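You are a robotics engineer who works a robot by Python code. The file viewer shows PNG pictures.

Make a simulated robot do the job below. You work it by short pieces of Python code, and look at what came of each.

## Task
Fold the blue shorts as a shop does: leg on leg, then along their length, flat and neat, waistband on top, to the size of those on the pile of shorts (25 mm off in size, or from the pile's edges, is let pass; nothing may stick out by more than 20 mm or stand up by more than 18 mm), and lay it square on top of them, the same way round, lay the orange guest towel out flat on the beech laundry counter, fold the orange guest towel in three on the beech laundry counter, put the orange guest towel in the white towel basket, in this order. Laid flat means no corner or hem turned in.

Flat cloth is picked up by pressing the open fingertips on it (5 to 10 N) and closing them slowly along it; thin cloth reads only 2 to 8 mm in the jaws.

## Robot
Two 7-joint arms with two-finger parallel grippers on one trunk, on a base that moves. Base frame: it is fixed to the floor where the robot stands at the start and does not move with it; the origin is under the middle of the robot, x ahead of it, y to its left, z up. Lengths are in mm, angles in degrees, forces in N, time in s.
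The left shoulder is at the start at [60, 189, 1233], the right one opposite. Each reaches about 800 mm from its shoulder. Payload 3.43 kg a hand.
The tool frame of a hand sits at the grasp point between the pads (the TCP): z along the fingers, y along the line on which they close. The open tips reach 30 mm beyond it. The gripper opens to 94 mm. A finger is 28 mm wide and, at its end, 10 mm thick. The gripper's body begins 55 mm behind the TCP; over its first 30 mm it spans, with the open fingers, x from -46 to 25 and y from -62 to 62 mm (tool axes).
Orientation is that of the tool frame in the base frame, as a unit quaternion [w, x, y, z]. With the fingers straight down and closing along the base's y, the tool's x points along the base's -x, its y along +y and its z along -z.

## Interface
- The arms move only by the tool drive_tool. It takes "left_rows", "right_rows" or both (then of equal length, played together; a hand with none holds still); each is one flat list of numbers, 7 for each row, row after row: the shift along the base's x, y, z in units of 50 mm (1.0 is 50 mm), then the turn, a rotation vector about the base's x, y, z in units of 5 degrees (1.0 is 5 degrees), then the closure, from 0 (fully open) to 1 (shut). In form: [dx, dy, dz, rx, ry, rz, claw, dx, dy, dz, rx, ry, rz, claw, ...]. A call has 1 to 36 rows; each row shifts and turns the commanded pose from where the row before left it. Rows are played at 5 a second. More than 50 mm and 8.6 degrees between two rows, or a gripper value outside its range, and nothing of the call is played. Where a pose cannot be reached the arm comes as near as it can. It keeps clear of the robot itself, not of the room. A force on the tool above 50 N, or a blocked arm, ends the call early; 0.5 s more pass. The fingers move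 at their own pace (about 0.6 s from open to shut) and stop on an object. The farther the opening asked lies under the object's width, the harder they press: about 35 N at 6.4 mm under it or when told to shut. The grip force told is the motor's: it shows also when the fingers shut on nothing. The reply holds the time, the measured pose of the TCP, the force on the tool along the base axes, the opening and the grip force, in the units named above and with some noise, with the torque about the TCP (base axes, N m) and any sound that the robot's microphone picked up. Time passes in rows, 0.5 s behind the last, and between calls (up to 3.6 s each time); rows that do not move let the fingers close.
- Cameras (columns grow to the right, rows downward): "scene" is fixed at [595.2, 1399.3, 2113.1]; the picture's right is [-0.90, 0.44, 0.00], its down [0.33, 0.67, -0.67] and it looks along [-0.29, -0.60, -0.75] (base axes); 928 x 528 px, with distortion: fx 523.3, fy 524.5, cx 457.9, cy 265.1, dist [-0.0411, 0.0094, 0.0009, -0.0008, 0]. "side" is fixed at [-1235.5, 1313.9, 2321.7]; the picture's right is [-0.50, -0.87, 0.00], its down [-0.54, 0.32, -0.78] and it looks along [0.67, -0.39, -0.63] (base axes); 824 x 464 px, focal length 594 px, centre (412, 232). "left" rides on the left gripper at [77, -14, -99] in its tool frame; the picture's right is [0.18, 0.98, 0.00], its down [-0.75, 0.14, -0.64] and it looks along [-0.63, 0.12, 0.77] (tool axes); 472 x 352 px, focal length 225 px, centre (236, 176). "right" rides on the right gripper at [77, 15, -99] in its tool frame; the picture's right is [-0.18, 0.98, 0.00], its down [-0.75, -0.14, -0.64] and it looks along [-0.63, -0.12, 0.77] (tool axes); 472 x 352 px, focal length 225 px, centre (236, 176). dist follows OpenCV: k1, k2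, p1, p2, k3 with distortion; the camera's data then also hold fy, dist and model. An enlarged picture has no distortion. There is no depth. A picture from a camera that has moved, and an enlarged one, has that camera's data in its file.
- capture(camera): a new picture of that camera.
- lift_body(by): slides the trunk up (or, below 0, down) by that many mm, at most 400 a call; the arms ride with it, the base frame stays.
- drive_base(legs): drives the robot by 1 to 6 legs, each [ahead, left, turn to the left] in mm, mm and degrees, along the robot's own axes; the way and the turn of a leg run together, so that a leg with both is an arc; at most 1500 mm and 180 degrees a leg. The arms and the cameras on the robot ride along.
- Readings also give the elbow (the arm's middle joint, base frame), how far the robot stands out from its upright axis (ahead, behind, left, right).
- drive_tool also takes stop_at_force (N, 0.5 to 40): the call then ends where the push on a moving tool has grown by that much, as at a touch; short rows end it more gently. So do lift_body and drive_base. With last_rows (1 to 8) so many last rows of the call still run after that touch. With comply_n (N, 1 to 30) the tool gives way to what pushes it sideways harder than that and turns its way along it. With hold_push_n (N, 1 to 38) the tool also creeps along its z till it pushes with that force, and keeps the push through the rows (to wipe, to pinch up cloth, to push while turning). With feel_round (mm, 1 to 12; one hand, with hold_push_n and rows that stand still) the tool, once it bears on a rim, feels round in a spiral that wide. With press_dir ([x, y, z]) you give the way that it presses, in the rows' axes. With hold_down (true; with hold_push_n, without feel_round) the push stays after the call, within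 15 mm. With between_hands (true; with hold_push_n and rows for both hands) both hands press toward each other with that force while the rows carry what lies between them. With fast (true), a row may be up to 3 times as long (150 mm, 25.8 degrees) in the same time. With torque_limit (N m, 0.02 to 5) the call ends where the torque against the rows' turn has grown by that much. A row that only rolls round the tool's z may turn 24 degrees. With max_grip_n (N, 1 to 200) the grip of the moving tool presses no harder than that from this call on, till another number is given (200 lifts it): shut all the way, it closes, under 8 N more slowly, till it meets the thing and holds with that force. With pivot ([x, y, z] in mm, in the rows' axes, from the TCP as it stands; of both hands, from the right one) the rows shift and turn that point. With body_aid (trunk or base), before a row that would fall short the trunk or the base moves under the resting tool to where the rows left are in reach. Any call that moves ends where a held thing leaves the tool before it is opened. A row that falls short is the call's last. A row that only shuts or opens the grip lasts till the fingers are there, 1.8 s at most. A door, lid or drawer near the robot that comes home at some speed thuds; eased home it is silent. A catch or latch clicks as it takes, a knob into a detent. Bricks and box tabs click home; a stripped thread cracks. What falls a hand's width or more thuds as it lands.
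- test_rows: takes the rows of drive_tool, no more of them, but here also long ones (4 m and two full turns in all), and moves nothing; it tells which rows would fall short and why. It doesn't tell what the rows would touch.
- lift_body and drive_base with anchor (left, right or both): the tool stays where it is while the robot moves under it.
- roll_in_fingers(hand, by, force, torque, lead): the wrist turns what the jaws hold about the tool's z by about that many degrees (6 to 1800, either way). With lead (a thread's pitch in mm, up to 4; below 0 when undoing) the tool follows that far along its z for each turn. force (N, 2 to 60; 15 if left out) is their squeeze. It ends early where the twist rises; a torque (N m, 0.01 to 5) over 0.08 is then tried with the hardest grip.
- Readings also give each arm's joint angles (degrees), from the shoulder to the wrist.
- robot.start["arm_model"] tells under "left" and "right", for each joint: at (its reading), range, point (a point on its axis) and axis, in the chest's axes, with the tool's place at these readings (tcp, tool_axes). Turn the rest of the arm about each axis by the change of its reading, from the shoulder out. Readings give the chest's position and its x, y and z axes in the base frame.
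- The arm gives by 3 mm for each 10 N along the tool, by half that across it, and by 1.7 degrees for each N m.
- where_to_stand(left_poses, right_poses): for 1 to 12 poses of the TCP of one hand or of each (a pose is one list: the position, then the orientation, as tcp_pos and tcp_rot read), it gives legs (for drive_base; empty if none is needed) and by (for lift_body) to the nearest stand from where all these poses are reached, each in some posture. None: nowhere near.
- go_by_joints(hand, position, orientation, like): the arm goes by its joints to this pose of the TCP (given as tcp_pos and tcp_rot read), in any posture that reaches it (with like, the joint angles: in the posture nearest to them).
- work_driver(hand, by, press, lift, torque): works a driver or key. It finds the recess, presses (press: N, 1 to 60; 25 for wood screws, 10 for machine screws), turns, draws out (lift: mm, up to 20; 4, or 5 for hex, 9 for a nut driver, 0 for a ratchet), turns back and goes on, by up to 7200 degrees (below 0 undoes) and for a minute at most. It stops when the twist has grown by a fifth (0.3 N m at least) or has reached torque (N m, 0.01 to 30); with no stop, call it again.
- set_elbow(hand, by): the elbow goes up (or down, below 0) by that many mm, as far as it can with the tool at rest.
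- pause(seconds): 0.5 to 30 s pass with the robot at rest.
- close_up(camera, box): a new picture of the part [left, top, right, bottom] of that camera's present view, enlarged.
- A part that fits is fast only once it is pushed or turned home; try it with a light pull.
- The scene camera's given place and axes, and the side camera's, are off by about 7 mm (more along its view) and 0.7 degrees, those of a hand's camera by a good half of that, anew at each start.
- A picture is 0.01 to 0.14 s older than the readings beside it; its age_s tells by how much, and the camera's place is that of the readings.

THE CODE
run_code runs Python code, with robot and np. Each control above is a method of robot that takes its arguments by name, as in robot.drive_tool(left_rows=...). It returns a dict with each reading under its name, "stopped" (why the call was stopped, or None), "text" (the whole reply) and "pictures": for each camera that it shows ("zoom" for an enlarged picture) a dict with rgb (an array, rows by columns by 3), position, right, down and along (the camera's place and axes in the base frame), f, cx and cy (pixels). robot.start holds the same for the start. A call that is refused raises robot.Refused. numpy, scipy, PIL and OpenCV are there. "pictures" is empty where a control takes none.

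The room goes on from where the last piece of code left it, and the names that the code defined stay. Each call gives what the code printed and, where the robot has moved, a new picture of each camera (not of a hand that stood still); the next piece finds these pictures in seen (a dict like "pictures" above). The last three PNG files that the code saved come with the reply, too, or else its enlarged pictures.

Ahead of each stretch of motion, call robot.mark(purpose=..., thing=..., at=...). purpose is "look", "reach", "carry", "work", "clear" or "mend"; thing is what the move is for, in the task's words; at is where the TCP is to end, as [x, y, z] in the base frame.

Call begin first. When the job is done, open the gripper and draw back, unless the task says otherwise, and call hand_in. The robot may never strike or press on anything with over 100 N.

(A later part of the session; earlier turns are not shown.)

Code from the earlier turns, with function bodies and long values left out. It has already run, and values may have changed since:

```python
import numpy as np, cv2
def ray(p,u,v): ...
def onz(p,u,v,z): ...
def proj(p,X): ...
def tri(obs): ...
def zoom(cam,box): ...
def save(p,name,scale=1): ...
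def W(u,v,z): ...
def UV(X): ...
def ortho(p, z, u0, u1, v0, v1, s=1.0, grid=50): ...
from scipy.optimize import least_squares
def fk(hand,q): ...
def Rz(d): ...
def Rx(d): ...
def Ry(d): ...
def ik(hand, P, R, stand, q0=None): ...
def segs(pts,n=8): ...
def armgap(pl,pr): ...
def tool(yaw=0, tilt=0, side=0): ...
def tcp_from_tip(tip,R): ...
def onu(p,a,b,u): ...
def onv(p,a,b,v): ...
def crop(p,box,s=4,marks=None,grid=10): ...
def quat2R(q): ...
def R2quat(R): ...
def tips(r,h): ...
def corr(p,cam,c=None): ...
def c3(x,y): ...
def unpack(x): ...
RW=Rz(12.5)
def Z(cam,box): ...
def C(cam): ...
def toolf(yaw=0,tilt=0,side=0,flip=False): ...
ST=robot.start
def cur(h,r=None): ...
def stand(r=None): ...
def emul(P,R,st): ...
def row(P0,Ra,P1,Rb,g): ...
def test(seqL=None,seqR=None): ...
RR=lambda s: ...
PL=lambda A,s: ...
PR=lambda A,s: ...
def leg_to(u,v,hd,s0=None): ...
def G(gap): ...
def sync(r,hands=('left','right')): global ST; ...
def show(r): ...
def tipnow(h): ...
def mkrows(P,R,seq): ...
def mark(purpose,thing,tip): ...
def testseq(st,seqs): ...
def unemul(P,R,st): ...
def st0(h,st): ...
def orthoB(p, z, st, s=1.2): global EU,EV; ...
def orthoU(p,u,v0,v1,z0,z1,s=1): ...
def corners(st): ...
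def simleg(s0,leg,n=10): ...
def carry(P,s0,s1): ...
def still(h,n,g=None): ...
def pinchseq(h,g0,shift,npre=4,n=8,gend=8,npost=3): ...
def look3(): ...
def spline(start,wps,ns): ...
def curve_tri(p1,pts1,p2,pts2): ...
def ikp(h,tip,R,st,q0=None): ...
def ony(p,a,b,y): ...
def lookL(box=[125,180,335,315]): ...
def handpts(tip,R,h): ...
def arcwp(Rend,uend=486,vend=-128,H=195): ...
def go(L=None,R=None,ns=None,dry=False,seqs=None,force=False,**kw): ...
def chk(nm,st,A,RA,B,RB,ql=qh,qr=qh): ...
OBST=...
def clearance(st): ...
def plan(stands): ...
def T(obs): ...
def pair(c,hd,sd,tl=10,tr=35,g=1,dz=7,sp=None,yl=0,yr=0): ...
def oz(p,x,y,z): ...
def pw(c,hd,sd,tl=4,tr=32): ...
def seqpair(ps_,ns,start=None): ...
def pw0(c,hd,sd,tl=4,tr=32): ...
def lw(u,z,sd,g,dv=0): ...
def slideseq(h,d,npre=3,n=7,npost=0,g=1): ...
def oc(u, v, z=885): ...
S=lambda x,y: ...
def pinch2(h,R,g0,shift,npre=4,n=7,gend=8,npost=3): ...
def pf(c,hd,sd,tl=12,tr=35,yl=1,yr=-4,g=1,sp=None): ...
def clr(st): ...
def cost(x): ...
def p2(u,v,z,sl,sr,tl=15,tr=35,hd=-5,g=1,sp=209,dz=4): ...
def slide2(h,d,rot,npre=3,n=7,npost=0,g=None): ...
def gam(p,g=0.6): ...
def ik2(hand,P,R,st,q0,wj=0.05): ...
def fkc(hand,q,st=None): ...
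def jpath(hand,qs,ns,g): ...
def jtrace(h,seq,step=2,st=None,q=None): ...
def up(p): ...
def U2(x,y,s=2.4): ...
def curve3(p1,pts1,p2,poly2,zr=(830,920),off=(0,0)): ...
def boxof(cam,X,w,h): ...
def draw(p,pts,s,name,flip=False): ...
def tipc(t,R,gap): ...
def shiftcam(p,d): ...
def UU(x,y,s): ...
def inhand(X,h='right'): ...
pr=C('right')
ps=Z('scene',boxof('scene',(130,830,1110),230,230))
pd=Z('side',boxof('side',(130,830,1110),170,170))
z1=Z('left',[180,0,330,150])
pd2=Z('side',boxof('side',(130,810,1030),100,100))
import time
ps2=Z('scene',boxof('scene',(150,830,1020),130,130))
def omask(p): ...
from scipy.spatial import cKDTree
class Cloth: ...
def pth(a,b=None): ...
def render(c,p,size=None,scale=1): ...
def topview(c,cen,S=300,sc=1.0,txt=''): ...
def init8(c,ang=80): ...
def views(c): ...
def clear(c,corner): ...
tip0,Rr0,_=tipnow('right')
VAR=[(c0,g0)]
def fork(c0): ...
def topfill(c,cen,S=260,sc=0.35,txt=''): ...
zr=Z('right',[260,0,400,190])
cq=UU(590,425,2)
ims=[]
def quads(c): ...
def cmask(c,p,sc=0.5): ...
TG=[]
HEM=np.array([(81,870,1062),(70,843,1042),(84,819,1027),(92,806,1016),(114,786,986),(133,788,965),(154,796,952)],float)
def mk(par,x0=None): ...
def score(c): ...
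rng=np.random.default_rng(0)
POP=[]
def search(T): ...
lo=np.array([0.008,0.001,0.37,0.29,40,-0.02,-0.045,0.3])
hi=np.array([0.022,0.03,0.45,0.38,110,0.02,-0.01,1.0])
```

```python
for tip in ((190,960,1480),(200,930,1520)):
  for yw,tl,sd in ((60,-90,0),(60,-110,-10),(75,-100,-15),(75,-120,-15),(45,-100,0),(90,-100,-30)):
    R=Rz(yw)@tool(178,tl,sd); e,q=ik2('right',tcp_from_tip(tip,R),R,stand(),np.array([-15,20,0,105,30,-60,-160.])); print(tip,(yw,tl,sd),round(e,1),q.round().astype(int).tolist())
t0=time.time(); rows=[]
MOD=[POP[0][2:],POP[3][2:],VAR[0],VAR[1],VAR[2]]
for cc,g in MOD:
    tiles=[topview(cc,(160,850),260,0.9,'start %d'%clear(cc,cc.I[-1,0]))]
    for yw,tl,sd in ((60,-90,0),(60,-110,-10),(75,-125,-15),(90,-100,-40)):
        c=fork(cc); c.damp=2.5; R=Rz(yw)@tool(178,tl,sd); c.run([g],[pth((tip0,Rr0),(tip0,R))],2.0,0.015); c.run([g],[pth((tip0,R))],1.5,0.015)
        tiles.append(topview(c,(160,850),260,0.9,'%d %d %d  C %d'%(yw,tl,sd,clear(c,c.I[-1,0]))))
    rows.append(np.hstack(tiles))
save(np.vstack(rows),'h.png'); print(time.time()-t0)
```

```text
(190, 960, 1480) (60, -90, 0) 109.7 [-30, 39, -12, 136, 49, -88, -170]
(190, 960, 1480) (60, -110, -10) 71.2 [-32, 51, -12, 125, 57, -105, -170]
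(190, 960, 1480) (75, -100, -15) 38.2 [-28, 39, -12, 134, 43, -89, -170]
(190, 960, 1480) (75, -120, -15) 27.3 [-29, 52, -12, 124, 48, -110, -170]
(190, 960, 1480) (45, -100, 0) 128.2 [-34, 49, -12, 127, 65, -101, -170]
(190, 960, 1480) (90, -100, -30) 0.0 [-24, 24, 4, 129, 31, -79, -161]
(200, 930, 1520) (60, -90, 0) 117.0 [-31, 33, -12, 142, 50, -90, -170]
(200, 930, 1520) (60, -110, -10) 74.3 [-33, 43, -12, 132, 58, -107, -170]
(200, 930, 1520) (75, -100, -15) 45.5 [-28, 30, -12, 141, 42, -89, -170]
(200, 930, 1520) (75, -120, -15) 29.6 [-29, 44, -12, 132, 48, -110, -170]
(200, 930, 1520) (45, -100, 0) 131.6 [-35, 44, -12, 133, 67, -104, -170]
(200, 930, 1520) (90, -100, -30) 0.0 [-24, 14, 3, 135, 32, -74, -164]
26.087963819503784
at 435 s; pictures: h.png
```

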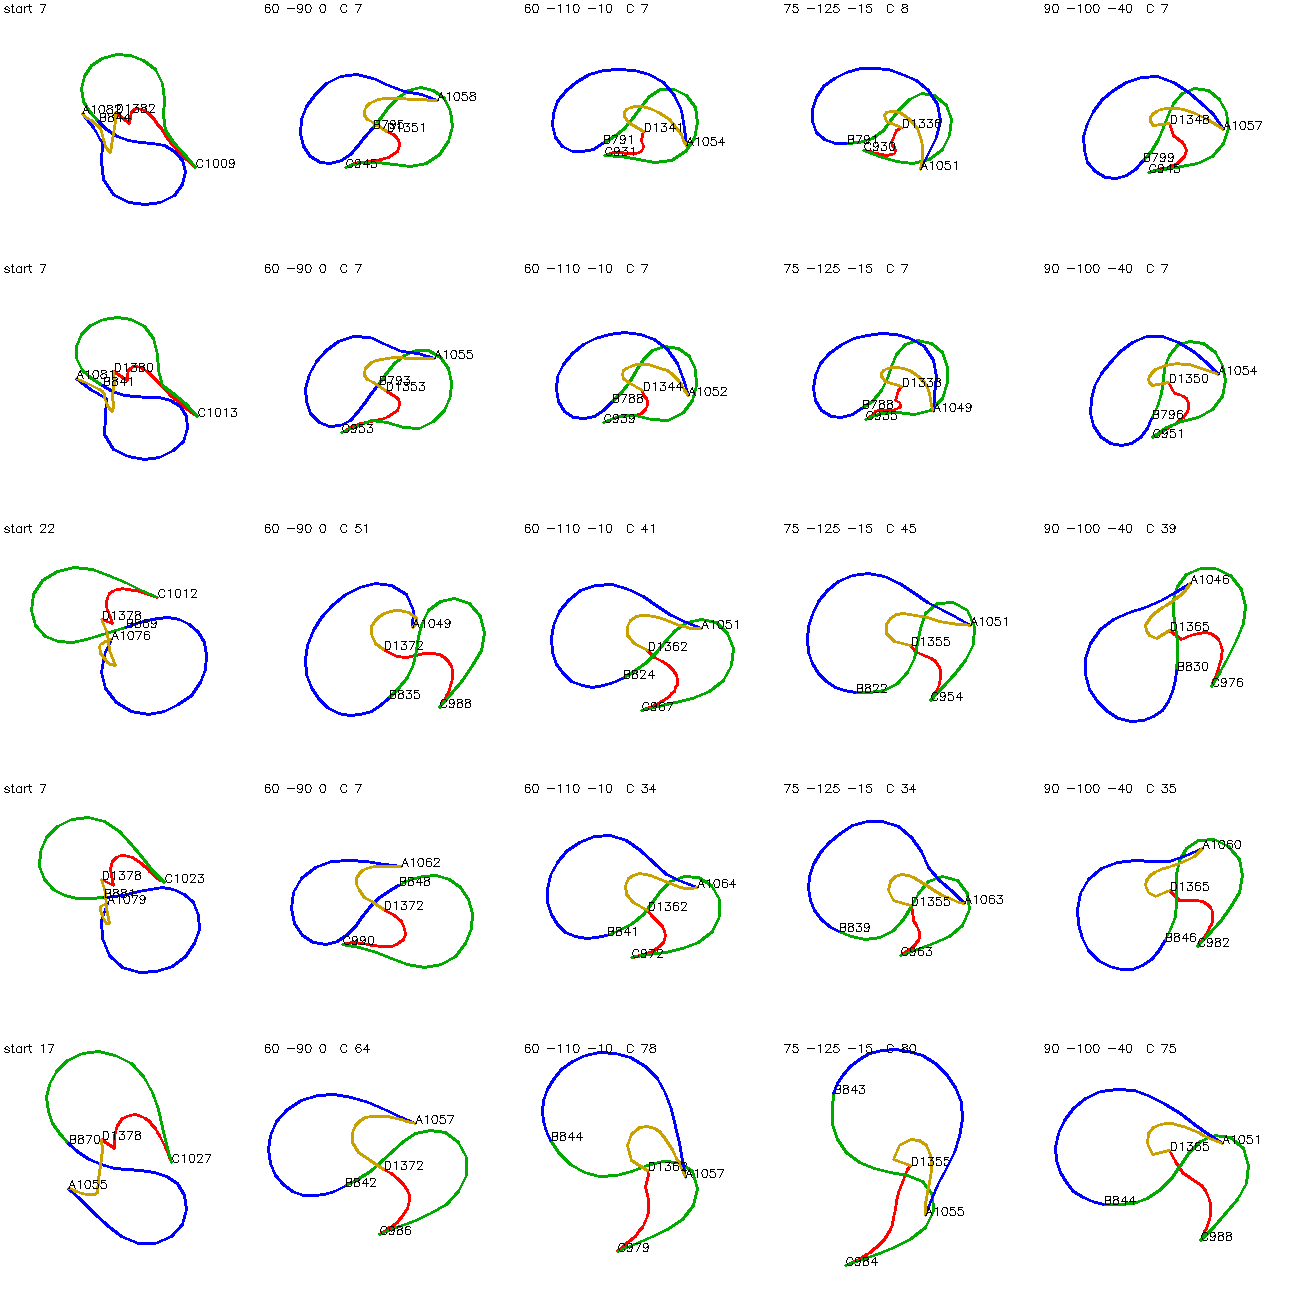

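```python
def freedom(c,corner,nb):
    # clearance of the corner's last 45 mm from other cloth
    P=c.S@c.x; dm=np.linalg.norm(c.SX-c.X[corner],axis=1); return cKDTree(P[dm>0.11]).query(P[(dm<0.035)])[0].min()*1e3
t0=time.time(); RES={}
for tl,sd in [(t,s) for t in (90,45,0,-45) for s in (-70,-30,30,70)]+[(90,0),(45,0),(135,0),(-90,60),(-90,-70)]:
    out=[]
    for cc,g in MOD:
        c=fork(cc); c.damp=3; R=Rz(45)@tool(178,tl,sd); c.run([g],[pth((tip0,Rr0),(tip0,R))],1.6,0.016); c.run([g],[pth((tip0,R))],1.2,0.016)
        out.append(c)
    RES[tl,sd]=out; print((tl,sd),'C',[int(freedom(c,c.I[-1,0],0)) for c in out],'A',[int(freedom(c,c.I[0,-1],0)) for c in out])
print(time.time()-t0)
```

```text
(90, -70) C [7, 7, 28, 16, 46] A [7, 7, 7, 7, 40]
(90, -30) C [7, 7, 25, 12, 46] A [7, 7, 7, 7, 34]
(90, 30) C [7, 7, 36, 46, 75] A [7, 7, 8, 7, 45]
(90, 70) C [7, 7, 34, 25, 67] A [7, 7, 8, 7, 7]
(45, -70) C [7, 7, 29, 15, 21] A [7, 7, 7, 7, 38]
(45, -30) C [7, 7, 23, 12, 19] A [7, 7, 7, 7, 36]
(45, 30) C [7, 7, 49, 40, 72] A [7, 7, 8, 8, 16]
(45, 70) C [7, 7, 36, 28, 65] A [7, 7, 7, 8, 7]
(0, -70) C [7, 7, 21, 12, 47] A [7, 7, 7, 7, 15]
(0, -30) C [7, 7, 18, 7, 20] A [7, 7, 7, 7, 45]
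(0, 30) C [7, 7, 45, 28, 10] A [7, 7, 8, 8, 44]
(0, 70) C [7, 7, 38, 28, 53] A [6, 7, 7, 8, 8]
(-45, -70) C [7, 7, 21, 14, 50] A [7, 7, 7, 7, 16]
(-45, -30) C [7, 7, 32, 7, 13] A [7, 7, 7, 14, 47]
(-45, 30) C [9, 7, 27, 7, 7] A [7, 7, 7, 7, 61]
(-45, 70) C [7, 6, 39, 38, 22] A [7, 7, 8, 8, 13]
(90, 0) C [7, 7, 13, 7, 75] A [7, 7, 7, 7, 46]
(45, 0) C [7, 7, 44, 33, 54] A [7, 7, 7, 8, 36]
(135, 0) C [7, 7, 7, 74, 75] A [7, 7, 7, 7, 37]
(-90, 60) C [7, 9, 47, 10, 7] A [7, 7, 8, 7, 43]
(-90, -70) C [7, 7, 26, 19, 57] A [7, 7, 7, 7, 7]
84.62761378288269
at 435 s; pictures: none, as the robot has not moved
```

```python
t0=time.time(); rows=[]; LAY={}
for im_,(cc,g) in enumerate(MOD):
    tiles=[]
    for a in (120,150,180,210,240,270):
        c=fork(cc); c.table=cc.x[:,2].min()-0.01; c.damp=1.5; d=np.array([np.cos(np.radians(a)),np.sin(np.radians(a)),0]); zt=c.table*1e3
        f=lambda t:(tip0+d*470*t**1.1+np.array([0,0,-(tip0[2]-zt-80)*t]),Rr0)
        c.run([g],[f],3.0,0.015); c.run([g],[lambda t:f(1)],0.45,0.015); LAY[im_,a]=c
        tiles.append(topfill(c,(c.x.mean(0)*1e3),240,0.38,'dir %d'%a))
    rows.append(np.hstack(tiles))
save(np.vstack(rows),'h.png'); print(time.time()-t0)
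```

```text
48.235276222229004
at 435 s; pictures: h.png
```

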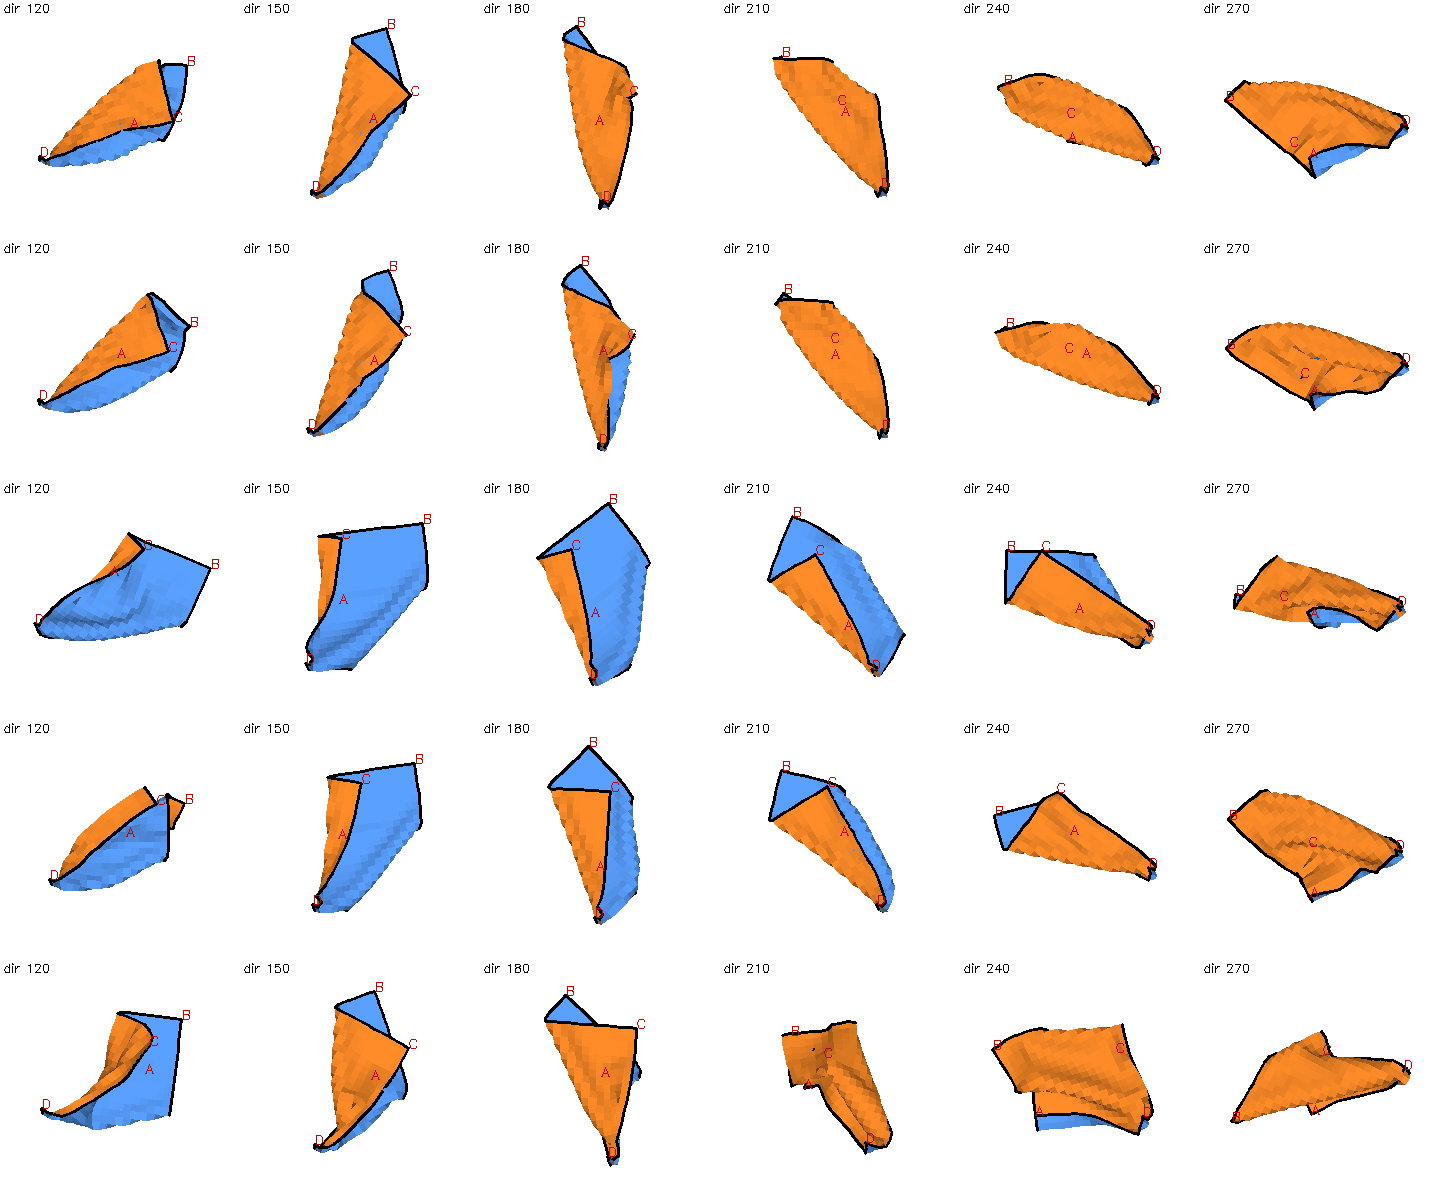

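```python
def moved(cc,tipA,tipB,dyaw):
    c=fork(cc); c.x=((cc.x*1e3-tipA)@Rz(dyaw).T+tipB)/1e3; return c
t0=time.time(); rows=[]; LAY={}
for im_,(cc,g) in enumerate(MOD):
    tiles=[]
    for off,Lx,dz in ((85,330,360),(100,330,360),(115,330,360),(100,400,440),(115,400,440),(130,400,440)):
        psi=-30-off; zt=875+10+(tip0[2]-cc.x[:,2].min()*1e3); S=np.array([500,-300,zt]); c=moved(cc,tip0,S,psi-45); c.table=0.875; c.damp=1.5
        R=Rz(psi)@tool(178,0,-24); d=np.array([np.cos(np.radians(-30)),np.sin(np.radians(-30)),0])
        f=lambda t:(S+(d*Lx+[0,0,-dz])*t*t*(3-2*t),R)
        c.run([g],[f],3.0,0.015); c.run([g],[lambda t:f(1)],0.45,0.015); LAY[im_,off,Lx]=c
        tiles.append(topfill(c,(640,-380),240,0.42,'off %d L %d Cz %d'%(off,Lx,c.x[c.I[-1,0],2]*1e3-875)))
    rows.append(np.hstack(tiles))
save(np.vstack(rows),'h.png'); print(time.time()-t0)
```

```text
71.89049553871155
at 435 s; pictures: h.png
```

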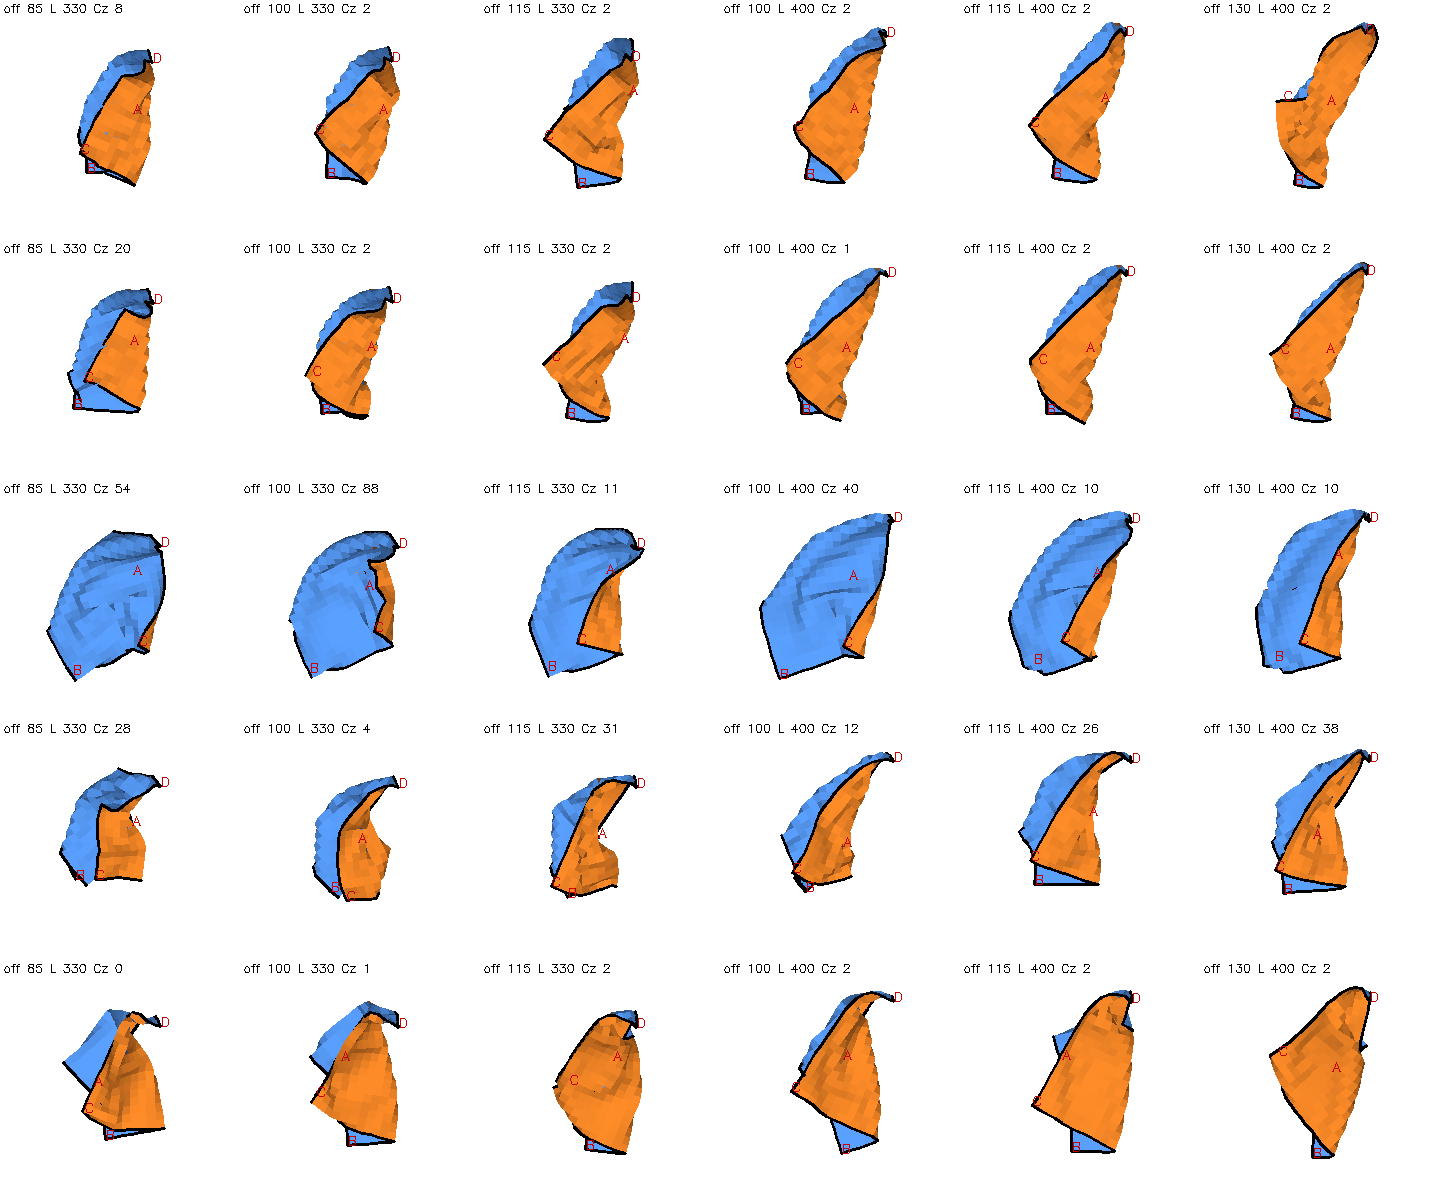

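```python
for z in (840,860,880,900): print(z,oz(pd2,497/1.5,622/1.5,z).round(),oz(ps2,640/1.4,665/1.4,z).round())
q0=np.array(ST['right_joint angles'],float)
for sv in (-302,-220):
  st=(160,sv,0,1415)
  for S in ((530,-330,1410),(560,-400,1410),(530,-450,1410)):
    for psi in (-125,-138,-150):
        R=Rz(psi)@tool(178,0,-24); e,q=ik2('right',tcp_from_tip(S,R),R,st,np.array([-7,16,2,108,24,36,-60.]))
        dl=np.radians(psi+108); E=np.array(S)+[400*np.cos(dl),400*np.sin(dl),0]; E[2]=950; R2=Rz(psi)@tool(178,0,-35)
        e2,q2=ik2('right',tcp_from_tip(E,R2),R2,st,q); print(sv,S,psi,round(e,1),q.round().astype(int).tolist(),E.round(),round(e2,1),q2.round().astype(int).tolist())
```

```text
840 [184. 853. 840.] [164. 879. 840.]
860 [170. 862. 860.] [175. 885. 860.]
880 [155. 872. 880.] [186. 890. 880.]
900 [140. 881. 900.] [198. 896. 900.]
-302 (530, -330, 1410) -125 14.5 [-42, 10, -11, 123, -29, 53, 5] [ 913. -447.  950.] 53.0 [-11, 116, -12, 20, -44, 31, -12]
-302 (530, -330, 1410) -138 30.6 [-41, 12, -12, 123, -28, 53, 16] [ 876. -530.  950.] 33.6 [-5, 116, -12, 20, -44, 38, -5]
-302 (530, -330, 1410) -150 44.8 [-40, 13, -12, 123, -27, 53, 26] [ 827. -598.  950.] 12.2 [-1, 117, -12, 20, -45, 45, 2]
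-302 (560, -400, 1410) -125 0.1 [-29, 3, 1, 117, -28, 53, -8] [ 943. -517.  950.] 69.4 [-4, 116, -12, 20, -42, 26, -19]
-302 (560, -400, 1410) -138 15.3 [-29, 11, -11, 123, -29, 53, 5] [ 906. -600.  950.] 54.4 [2, 116, -12, 20, -44, 31, -11]
-302 (560, -400, 1410) -150 30.2 [-29, 12, -12, 123, -28, 53, 16] [ 857. -668.  950.] 36.3 [7, 116, -12, 20, -44, 37, -5]
-302 (530, -450, 1410) -125 0.0 [-23, -6, 2, 126, -27, 50, -14] [ 913. -567.  950.] 44.7 [1, 116, -12, 20, -40, 27, -23]
-302 (530, -450, 1410) -138 5.9 [-24, 3, -10, 130, -29, 53, 0] [ 876. -650.  950.] 34.4 [6, 116, -12, 20, -43, 31, -16]
-302 (530, -450, 1410) -150 20.3 [-23, 5, -12, 130, -29, 53, 11] [ 827. -718.  950.] 20.4 [12, 117, -12, 20, -44, 37, -9]
-220 (530, -330, 1410) -125 0.0 [-30, -3, 2, 123, -28, 53, -7] [ 913. -447.  950.] 45.4 [-3, 116, -12, 20, -42, 29, -19]
-220 (530, -330, 1410) -138 13.9 [-30, 6, -11, 129, -29, 53, 6] [ 876. -530.  950.] 32.1 [3, 116, -12, 20, -44, 34, -12]
-220 (530, -330, 1410) -150 28.3 [-29, 7, -12, 128, -28, 53, 17] [ 827. -598.  950.] 15.7 [8, 117, -12, 20, -44, 40, -5]
-220 (560, -400, 1410) -125 0.0 [-14, -3, 2, 122, -26, 46, -23] [ 943. -517.  950.] 69.5 [4, 116, -12, 20, -39, 23, -27]
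-220 (560, -400, 1410) -138 0.0 [-16, 0, 1, 119, -28, 53, -8] [ 906. -600.  950.] 60.8 [10, 116, -12, 20, -42, 27, -19]
-220 (560, -400, 1410) -150 13.2 [-16, 9, -11, 125, -29, 53, 4] [ 857. -668.  950.] 47.8 [15, 116, -12, 20, -44, 32, -12]
-220 (530, -450, 1410) -125 0.0 [-4, -10, 1, 129, -23, 43, -34] [ 913. -567.  950.] 49.8 [8, 116, -12, 20, -36, 23, -33]
-220 (530, -450, 1410) -138 0.0 [-7, -7, 2, 126, -27, 49, -17] [ 876. -650.  950.] 46.0 [15, 116, -12, 20, -40, 26, -25]
-220 (530, -450, 1410) -150 2.3 [-9, 1, -8, 129, -28, 53, -3] [ 827. -718.  950.] 37.4 [20, 116, -12, 20, -42, 30, -17]
at 435 s; pictures: none, as the robot has not moved
```

```python
ST_C=(160,-220,0,stand()[3])
def rel2now(tip,R,st): return emul(tip,R,st)
Rs=Rz(-135)@tool(178,0,-24); S=np.array([497,-395,1410.])
tR,RR=emul(S,Rs,ST_C); print(tR)
sR=spline(tipnow('right'),[(tR,RR,1.0)],[16]); qR=jtrace('right',sR,4)
for E,ln in (((818,-558,1025),-35),((818,-558,1025),-45),((800,-550,1040),-35)):
    R2=Rz(-135)@tool(178,0,ln); e2,q2=ik2('right',tcp_from_tip(E,R2),R2,ST_C,qR); print(E,ln,round(e2,1),q2.round().astype(int).tolist())
for tip in ((520,-170,1100),(560,-340,880),(520,-300,880),(620,-340,880)):
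  for yw in (-50,-30):
    R=tool(yw,0,0); e,q=ik2('left',tcp_from_tip(tip,R),R,ST_C,np.array([0,60,0,70,0,30,0.])); print(tip,yw,round(e,1),q.round().astype(int).tolist())
legs=plan([(160,-220,0)])
```

```text
[ 272.1  726.2 1410. ]
right 4 0.0 [-10, 7, 3, 118, 9, 29, -107]
right 8 0.0 [-14, -3, 2, 126, -12, 32, -65]
right 12 0.0 [-18, -10, 2, 130, -24, 42, -32]
right 16 2.1 [-21, -6, -8, 135, -28, 53, -6]
(818, -558, 1025) -35 0.1 [6, 87, -7, 64, -70, 24, 14]
(818, -558, 1025) -45 0.2 [3, 88, -6, 69, 80, -30, -134]
(800, -550, 1040) -35 0.1 [5, 81, -6, 73, -80, 23, 25]
(520, -170, 1100) -50 0.1 [-25, 45, 5, 121, 0, 9, -25]
(520, -170, 1100) -30 0.1 [-25, 45, 5, 121, 0, 9, -5]
(560, -340, 880) -50 0.0 [-42, 95, 2, 58, 0, 26, -8]
(560, -340, 880) -30 0.0 [-42, 95, 2, 58, 0, 26, 12]
(520, -300, 880) -50 0.0 [-42, 88, 4, 76, 0, 12, -8]
(520, -300, 880) -30 0.0 [-42, 88, 4, 76, 0, 12, 12]
(620, -340, 880) -50 0.3 [-38, 108, -3, 33, 0, 43, -12]
(620, -340, 880) -30 0.3 [-38, 108, -3, 33, 0, 43, 8]
[-429. -528.  -90.] ('sinkrim', 0) end ('door1', 23)
at 435 s; pictures: none, as the robot has not moved
```

```python
Rs=Rz(-131)@tool(178,0,-26); S=np.array([500,-400,1402.]); tR,RR=emul(S,Rs,ST_C)
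sR=spline(tipnow('right'),[(tR,RR,1.0)],[18]); qR=jtrace('right',sR,6)
RL=tool(-48,0,0); e,qL=ik2('left',tcp_from_tip((520,-170,1080),RL),RL,ST_C,np.array([-25,45,0,121,0,9,-25.])); print(qL.round())
sL=jpath('left',[np.array([-8,66,12,95,-12,-32,-15.]),qL],[11,7],G(70))
sL=[(P,R,G(37+(70-37)*(i+1)/18)) for i,(P,R,g) in enumerate(sL)]
for P,R,g in sL[1::2]: print((P+30*R[:,2]).round(),np.round(R[:,2],2).tolist())
go(seqs={'left':sL,'right':sR},dry=True)
legs=plan([(20,60,35),(160,-220,0)])
legs=plan([(60,0,20),(160,-220,0)])
print(OBST)
```

```text
right 6 0.0 [-11, 4, 3, 122, 2, 27, -95]
right 12 0.0 [-16, -9, 2, 132, -23, 35, -44]
right 18 0.0 [-21, -12, 2, 132, -31, 50, -8]
[-25.  51.   1. 122.  -0.   6. -23.]
[  -2.  877. 1005.] [0.87, 0.47, -0.15]
[ -12.  955. 1010.] [0.68, 0.67, -0.29]
[ -21.  995. 1015.] [0.48, 0.76, -0.43]
[ -20. 1001. 1019.] [0.32, 0.75, -0.58]
[  -5.  978. 1024.] [0.22, 0.66, -0.72]
[  17.  935. 1031.] [0.17, 0.52, -0.83]
[  35.  880. 1042.] [0.13, 0.36, -0.92]
[  46.  817. 1058.] [0.07, 0.18, -0.98]
[  47.  749. 1080.] [0.0, 0.0, -1.0]
{'left': [54.2, 10.9], 'right': [12.8, 4.8]} every row is in reach
[-341.  -87.  -55.] ('leg1', 85) end ('washers', 136)
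[  50. -314.  -35.] ('door1', 13) end ('door1', 23)
[-362. -205.  -70.] ('washers', 32) end ('door1', 67)
[  61. -235.  -20.] ('door1', 23) end ('door1', 23)
{'washers': (453, 1100, -1240, 95), 'door1': (403, 460, -300, -100), 'door2': (403, 460, -930, -730), 'floorbasket': (-225, 350, -1210, -812), 'leg1': (465, 500, 245, 280), 'leg2': (465, 500, 730, 765), 'dehum': (-700, -380, -1240, -930), 'wall': (-2000, 2000, -1400, -1237), 'white': (-320, 1100, 982, 1600), 'iron': (-1700, -950, 100, 1400), 'sinkrim': (470, 1100, 227, 756)}
at 435 s; pictures: scene, side
```

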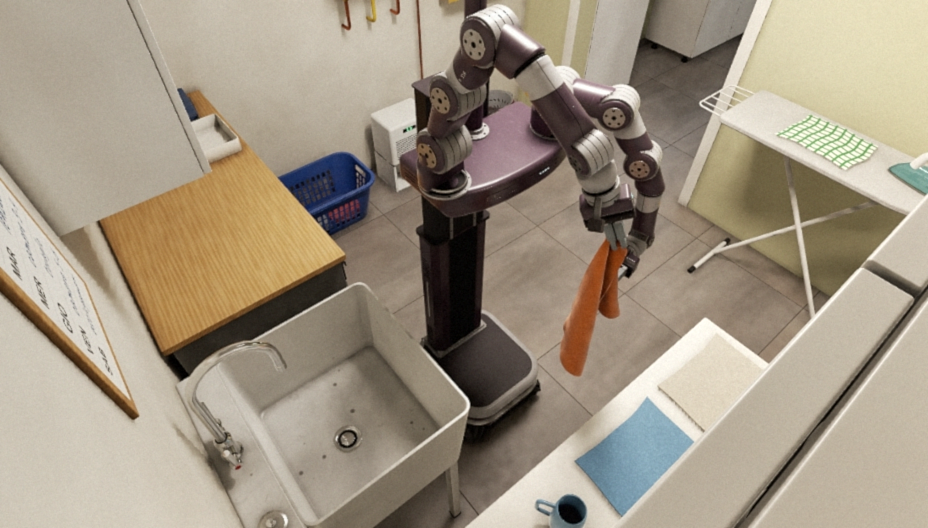

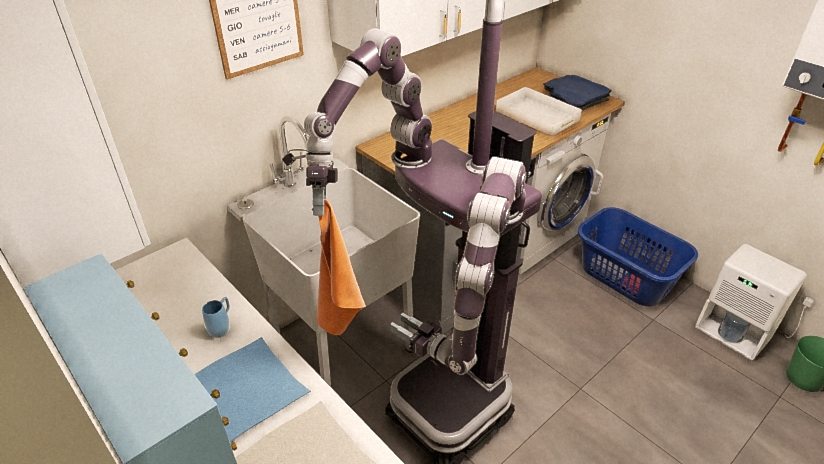

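```python
def wpath(h,tipB,qB,n,g0,g1,w5=0.65,lift=0):
    # straight tip path; wrist joints blended, j5 first, so j6 crosses zero cleanly
    qA=np.array(ST[h+'_joint angles'],float); PA,RA=cur(h); tA=PA+30*RA[:,2]; P0,R0_=fkc(h,qA); off=PA-P0; q=qA.copy(); out=[]; ss=lambda t:(lambda t:t*t*(3-2*t))(min(max(t,0),1))
    for k in range(1,n+1):
        t=k/n; s_=0.5*ss(t)+0.5*t; qq=qA+(qB-qA)*s_; qq[4]=qA[4]+(qB[4]-qA[4])*(0.5*ss(t/w5)+0.5*min(1,t/w5)); tg=tA+(np.array(tipB)-tA)*s_+[0,0,lift*np.sin(np.pi*t)]
        def f(x):
            y=qq.copy(); y[[0,1,3]]=x; P,R=fkc(h,y); return P+30*R[:,2]+off*(1-t)-tg
        x=least_squares(f,q[[0,1,3]]).x; q=qq.copy(); q[[0,1,3]]=x; P,R=fkc(h,q); out.append((P+off*(1-t),R,g0+(g1-g0)*t))
    return out
ST_C=(150,-220,0,stand()[3])
tR,RR=emul(S,Rs,ST_C); sR=spline(tipnow('right'),[(tR,RR,1.0)],[18])
tL,RLn=emul((520,-170,1070),RL,ST_C); e,qL=ik2('left',tcp_from_tip(tL,RLn),RLn,stand(),np.array([-25,45,0,121,0,9,-25.])); print(qL.round())
sL=wpath('left',tL,qL,18,G(37),G(70),w5=0.8)
for P,R,g in sL[1::2]: print((P+30*R[:,2]).round(),np.round(R[:,2],2).tolist())
jtrace('left',sL,2)
go(seqs={'left':sL,'right':sR},dry=True)
legs=plan([(30,10,22),(150,-220,0)])
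```

```text
[-24.  53.   1. 119.  -0.   6. -24.]
[   2.  765. 1009.] [0.93, 0.35, -0.08]
[   7.  765. 1015.] [0.85, 0.44, -0.3]
[  13.  764. 1023.] [0.72, 0.4, -0.57]
[  20.  763. 1032.] [0.53, 0.32, -0.79]
[  26.  762. 1041.] [0.32, 0.26, -0.91]
[  33.  761. 1050.] [0.16, 0.21, -0.96]
[  39.  760. 1058.] [0.06, 0.14, -0.99]
[  44.  760. 1065.] [0.03, 0.06, -1.0]
[  47.  759. 1070.] [-0.0, 0.0, -1.0]
left 2 0.0 [28, 85, 42, 59, -97, -85, 4]
left 4 0.0 [25, 73, 45, 79, -83, -74, 3]
left 6 0.0 [16, 58, 46, 95, -67, -61, 1]
left 8 0.0 [3, 45, 45, 104, -50, -46, -2]
left 10 0.0 [-10, 37, 45, 106, -33, -30, -5]
left 12 0.0 [-18, 33, 44, 105, -18, -16, -10]
left 14 0.0 [-23, 31, 43, 101, -5, -4, -16]
left 16 0.0 [-24, 31, 42, 97, 0, 6, -22]
left 18 0.0 [-24, 31, 42, 94, 0, 13, -24]
{'left': [9.9, 9.1], 'right': [12.2, 4.8]} every row is in reach
[-373. -166.  -68.] ('leg1', 52) end ('door1', 93)
[  74. -250.  -22.] ('door1', 33) end ('door1', 33)
at 435 s; pictures: scene, side
```

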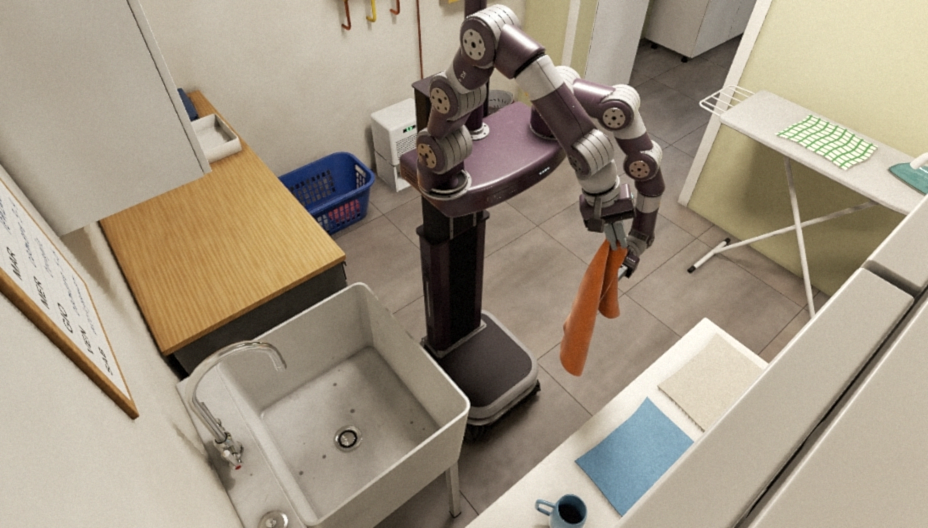

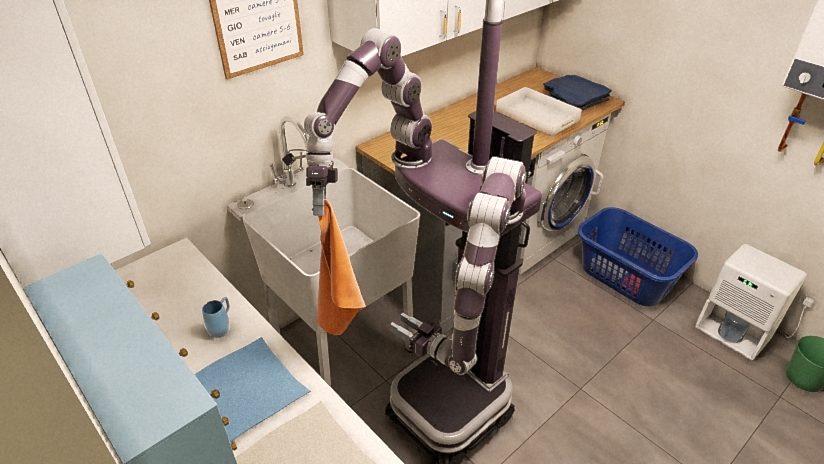

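```python
sR=spline(tipnow('right'),[(tR,RR,1.0)],[21]); sL=wpath('left',tL,qL,21,G(37),G(70),w5=0.8)
mark('carry','orange guest towel',tcp_from_tip(tR,RR))
r=go(seqs={'left':sL,'right':sR})
```

```text
left rows 21 max step 9 mm 7.8 deg
right rows 21 max step 10 mm 4.1 deg
t 439.4 stopped: None stand [  97.1  389.1   90.  1412.3]
  left tip [  47.9  759.6 1069.5] z [0.0, 0.01, -1.0] y [-0.67, 0.75, 0.01] gap 68.2 F [-0.5 -0.6  0.3] q [-24.0, 58.0, -8.0, 124.0, -2.0, 5.0, -22.0]
  right tip [ 278.7  739.1 1401.9] z [0.3, 0.32, -0.9] y [-0.61, -0.66, -0.44] gap 7.0 F [-0.1 -0.6 -2.3] q [-20.0, -14.0, 10.0, 126.0, -31.0, 50.0, -9.0]
   left joints allow a turn about the tool's z of: [150.0, -200.0] | right joints allow a turn about the tool's z of: [180.0, -160.0] | stops so far: 1
at 440 s; pictures: scene, right, left, side
```

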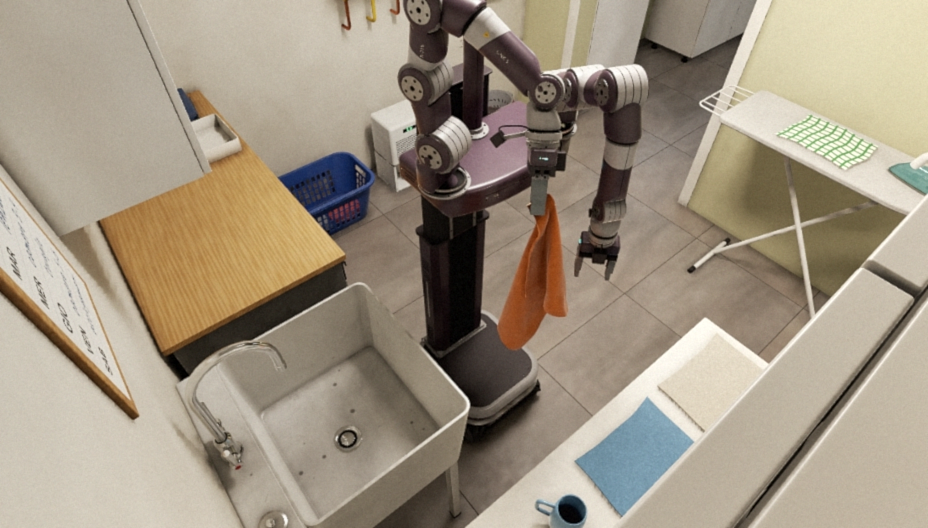

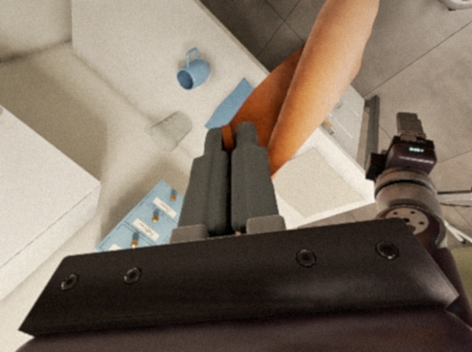

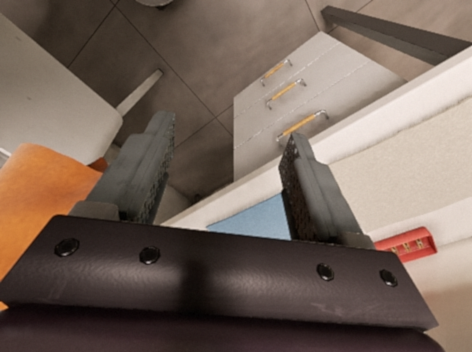

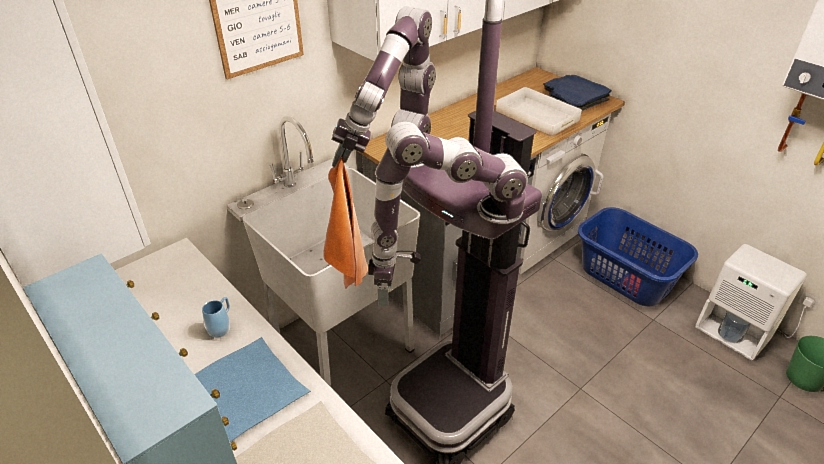

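```python
legs=plan([(30,10,22),(150,-220,0)])
mark('carry','orange guest towel',tcp_from_tip(S,Rs))
r=robot.drive_base(legs=[[float(x) for x in l] for l in legs]); sync(r); show(r)
```

```text
[-373. -166.  -68.] ('leg1', 52) end ('door1', 93)
[  74. -250.  -22.] ('door1', 33) end ('door1', 33)
t 445.3 stopped: None stand [ 159.  -228.8    1.6 1412.3]
  left tip [ 531.8 -167.6 1069.7] z [0.01, -0.0, -1.0] y [0.73, 0.69, 0.0] gap 68.2 F [-0.3  0.6  0.2] q [-24.0, 58.0, -8.0, 124.0, -0.0, 6.0, -24.0]
  right tip [ 517.9 -397.9 1401.8] z [0.32, -0.29, -0.9] y [-0.68, 0.59, -0.44] gap 7.0 F [-0.3  1.3 -1.8] q [-20.0, -14.0, 10.0, 126.0, -31.0, 50.0, -9.0]
   stops so far: 1 | cut short: leg 1
at 445 s; pictures: scene, right, left, side
```

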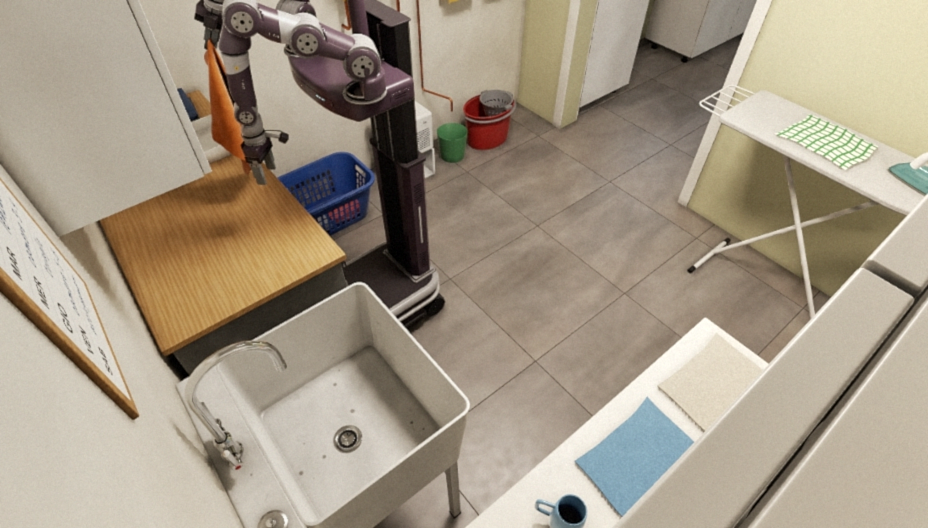

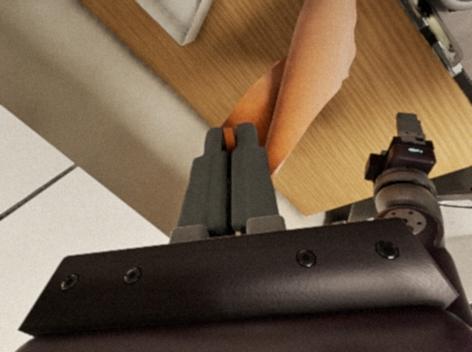

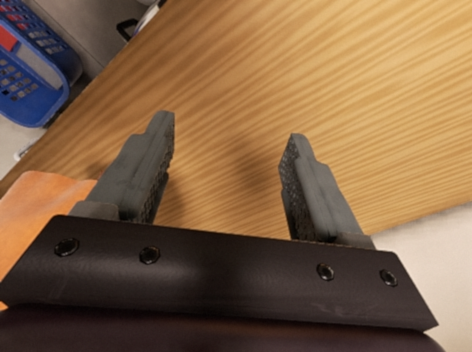

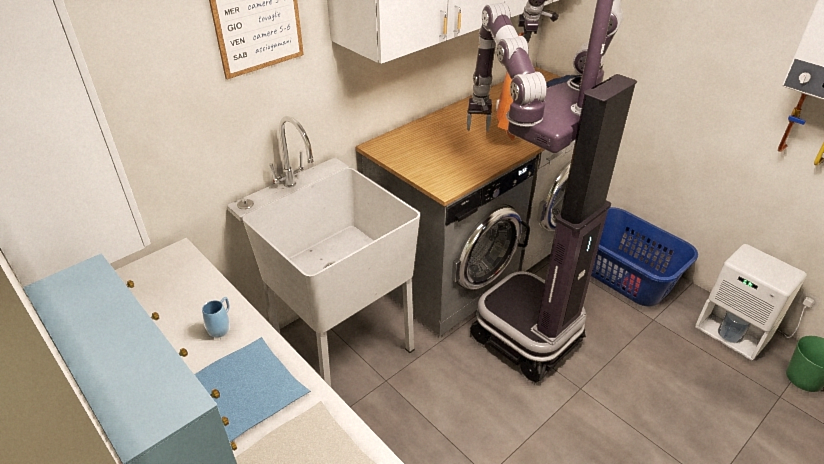

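```python
print([l for l in r['text'].split('\n') if 'cut' in l or 'sound' in l])
pr2=C('right'); pl2=C('left'); ps3=Z('scene',[150,10,330,200])
save(np.hstack([pr['rgb'],pr2['rgb'],pl2['rgb']]),'a.png'); save(ps3,'s.png')
```

```text
['cut short: leg 1']
at 450 s; pictures: a.png, s.png
```

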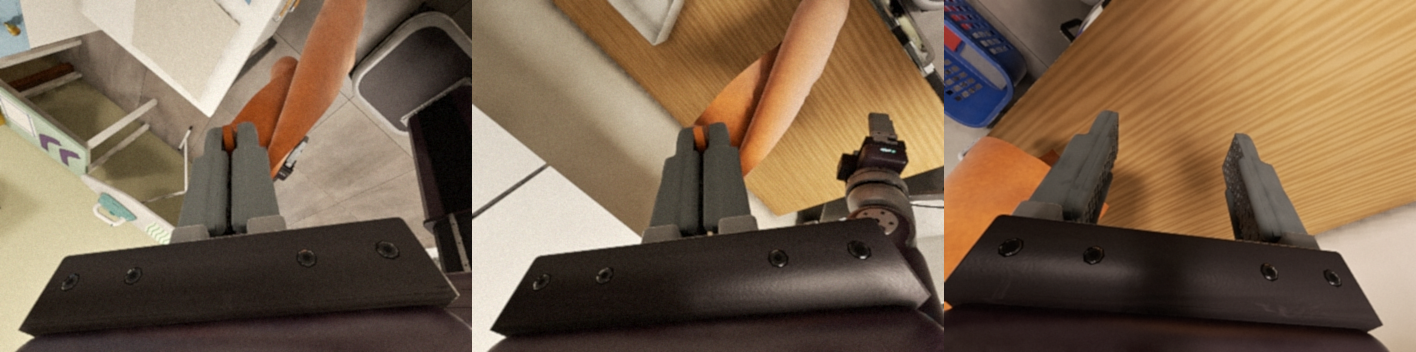

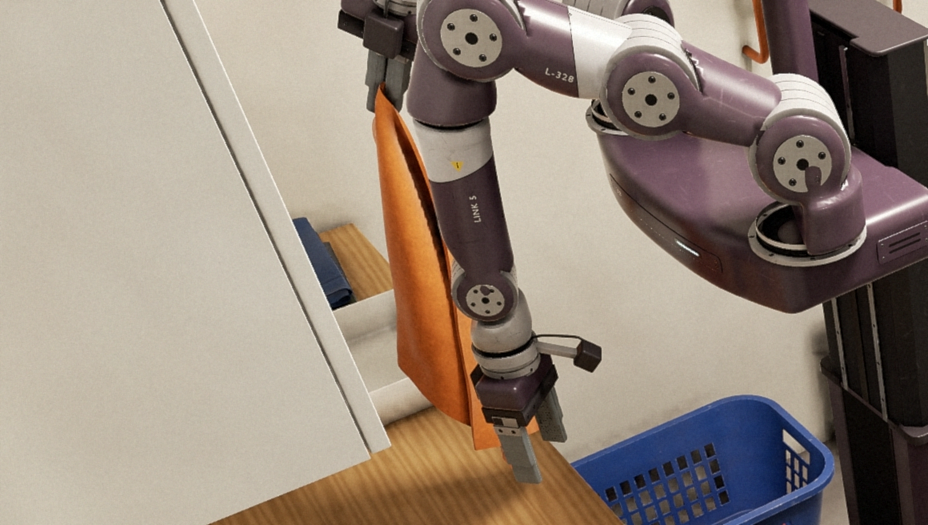

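```python
pr3=C('right'); save(np.hstack([pr2['rgb'],pr3['rgb']]),'a.png')
t_,R_,_=tipnow('right'); dl=np.radians(-23); dd=np.array([np.cos(dl),np.sin(dl),0])
Rend=Rz(-131)@tool(178,0,-38)
wR=[(t_+dd*12+[0,0,-45],R_,1.0),(t_+dd*185+[0,0,-215],Rz(-130)@tool(178,0,-28),1.0),(t_+dd*350+[0,0,-385],Rend,1.0)]
print([w[0].round() for w in wR])
tl_,Rl_,_=tipnow('left'); wL=[(tl_,Rl_,G(70)),(tl_+[0,-4,0],Rl_,G(70)),((555,-250,1040),Rl_,G(70))]
go(wL,wR,[4,8,10],dry=True); jtrace('right',spline(tipnow('right'),wR,[4,8,10]),3)
```

```text
[array([ 529., -403., 1357.]), array([ 688., -470., 1187.]), array([ 840., -535., 1017.])]
{'left': [12.0, 0.0], 'right': [36.0, 1.0]} every row is in reach
right 3 0.0 [-19, -10, 11, 128, -34, 43, -5]
right 6 0.0 [-14, -1, 13, 129, -45, 32, 4]
right 9 0.0 [-7, 17, 14, 120, -64, 23, 18]
right 12 0.0 [-1, 35, 15, 105, -74, 20, 25]
right 15 0.0 [1, 50, 14, 90, -83, 21, 31]
right 18 0.0 [3, 65, 13, 71, -80, 22, 26]
right 21 0.0 [4, 79, 11, 53, -73, 24, 16]
right 22 0.0 [4, 83, 10, 48, -72, 25, 14]
at 454 s; pictures: scene, side, a.png
```

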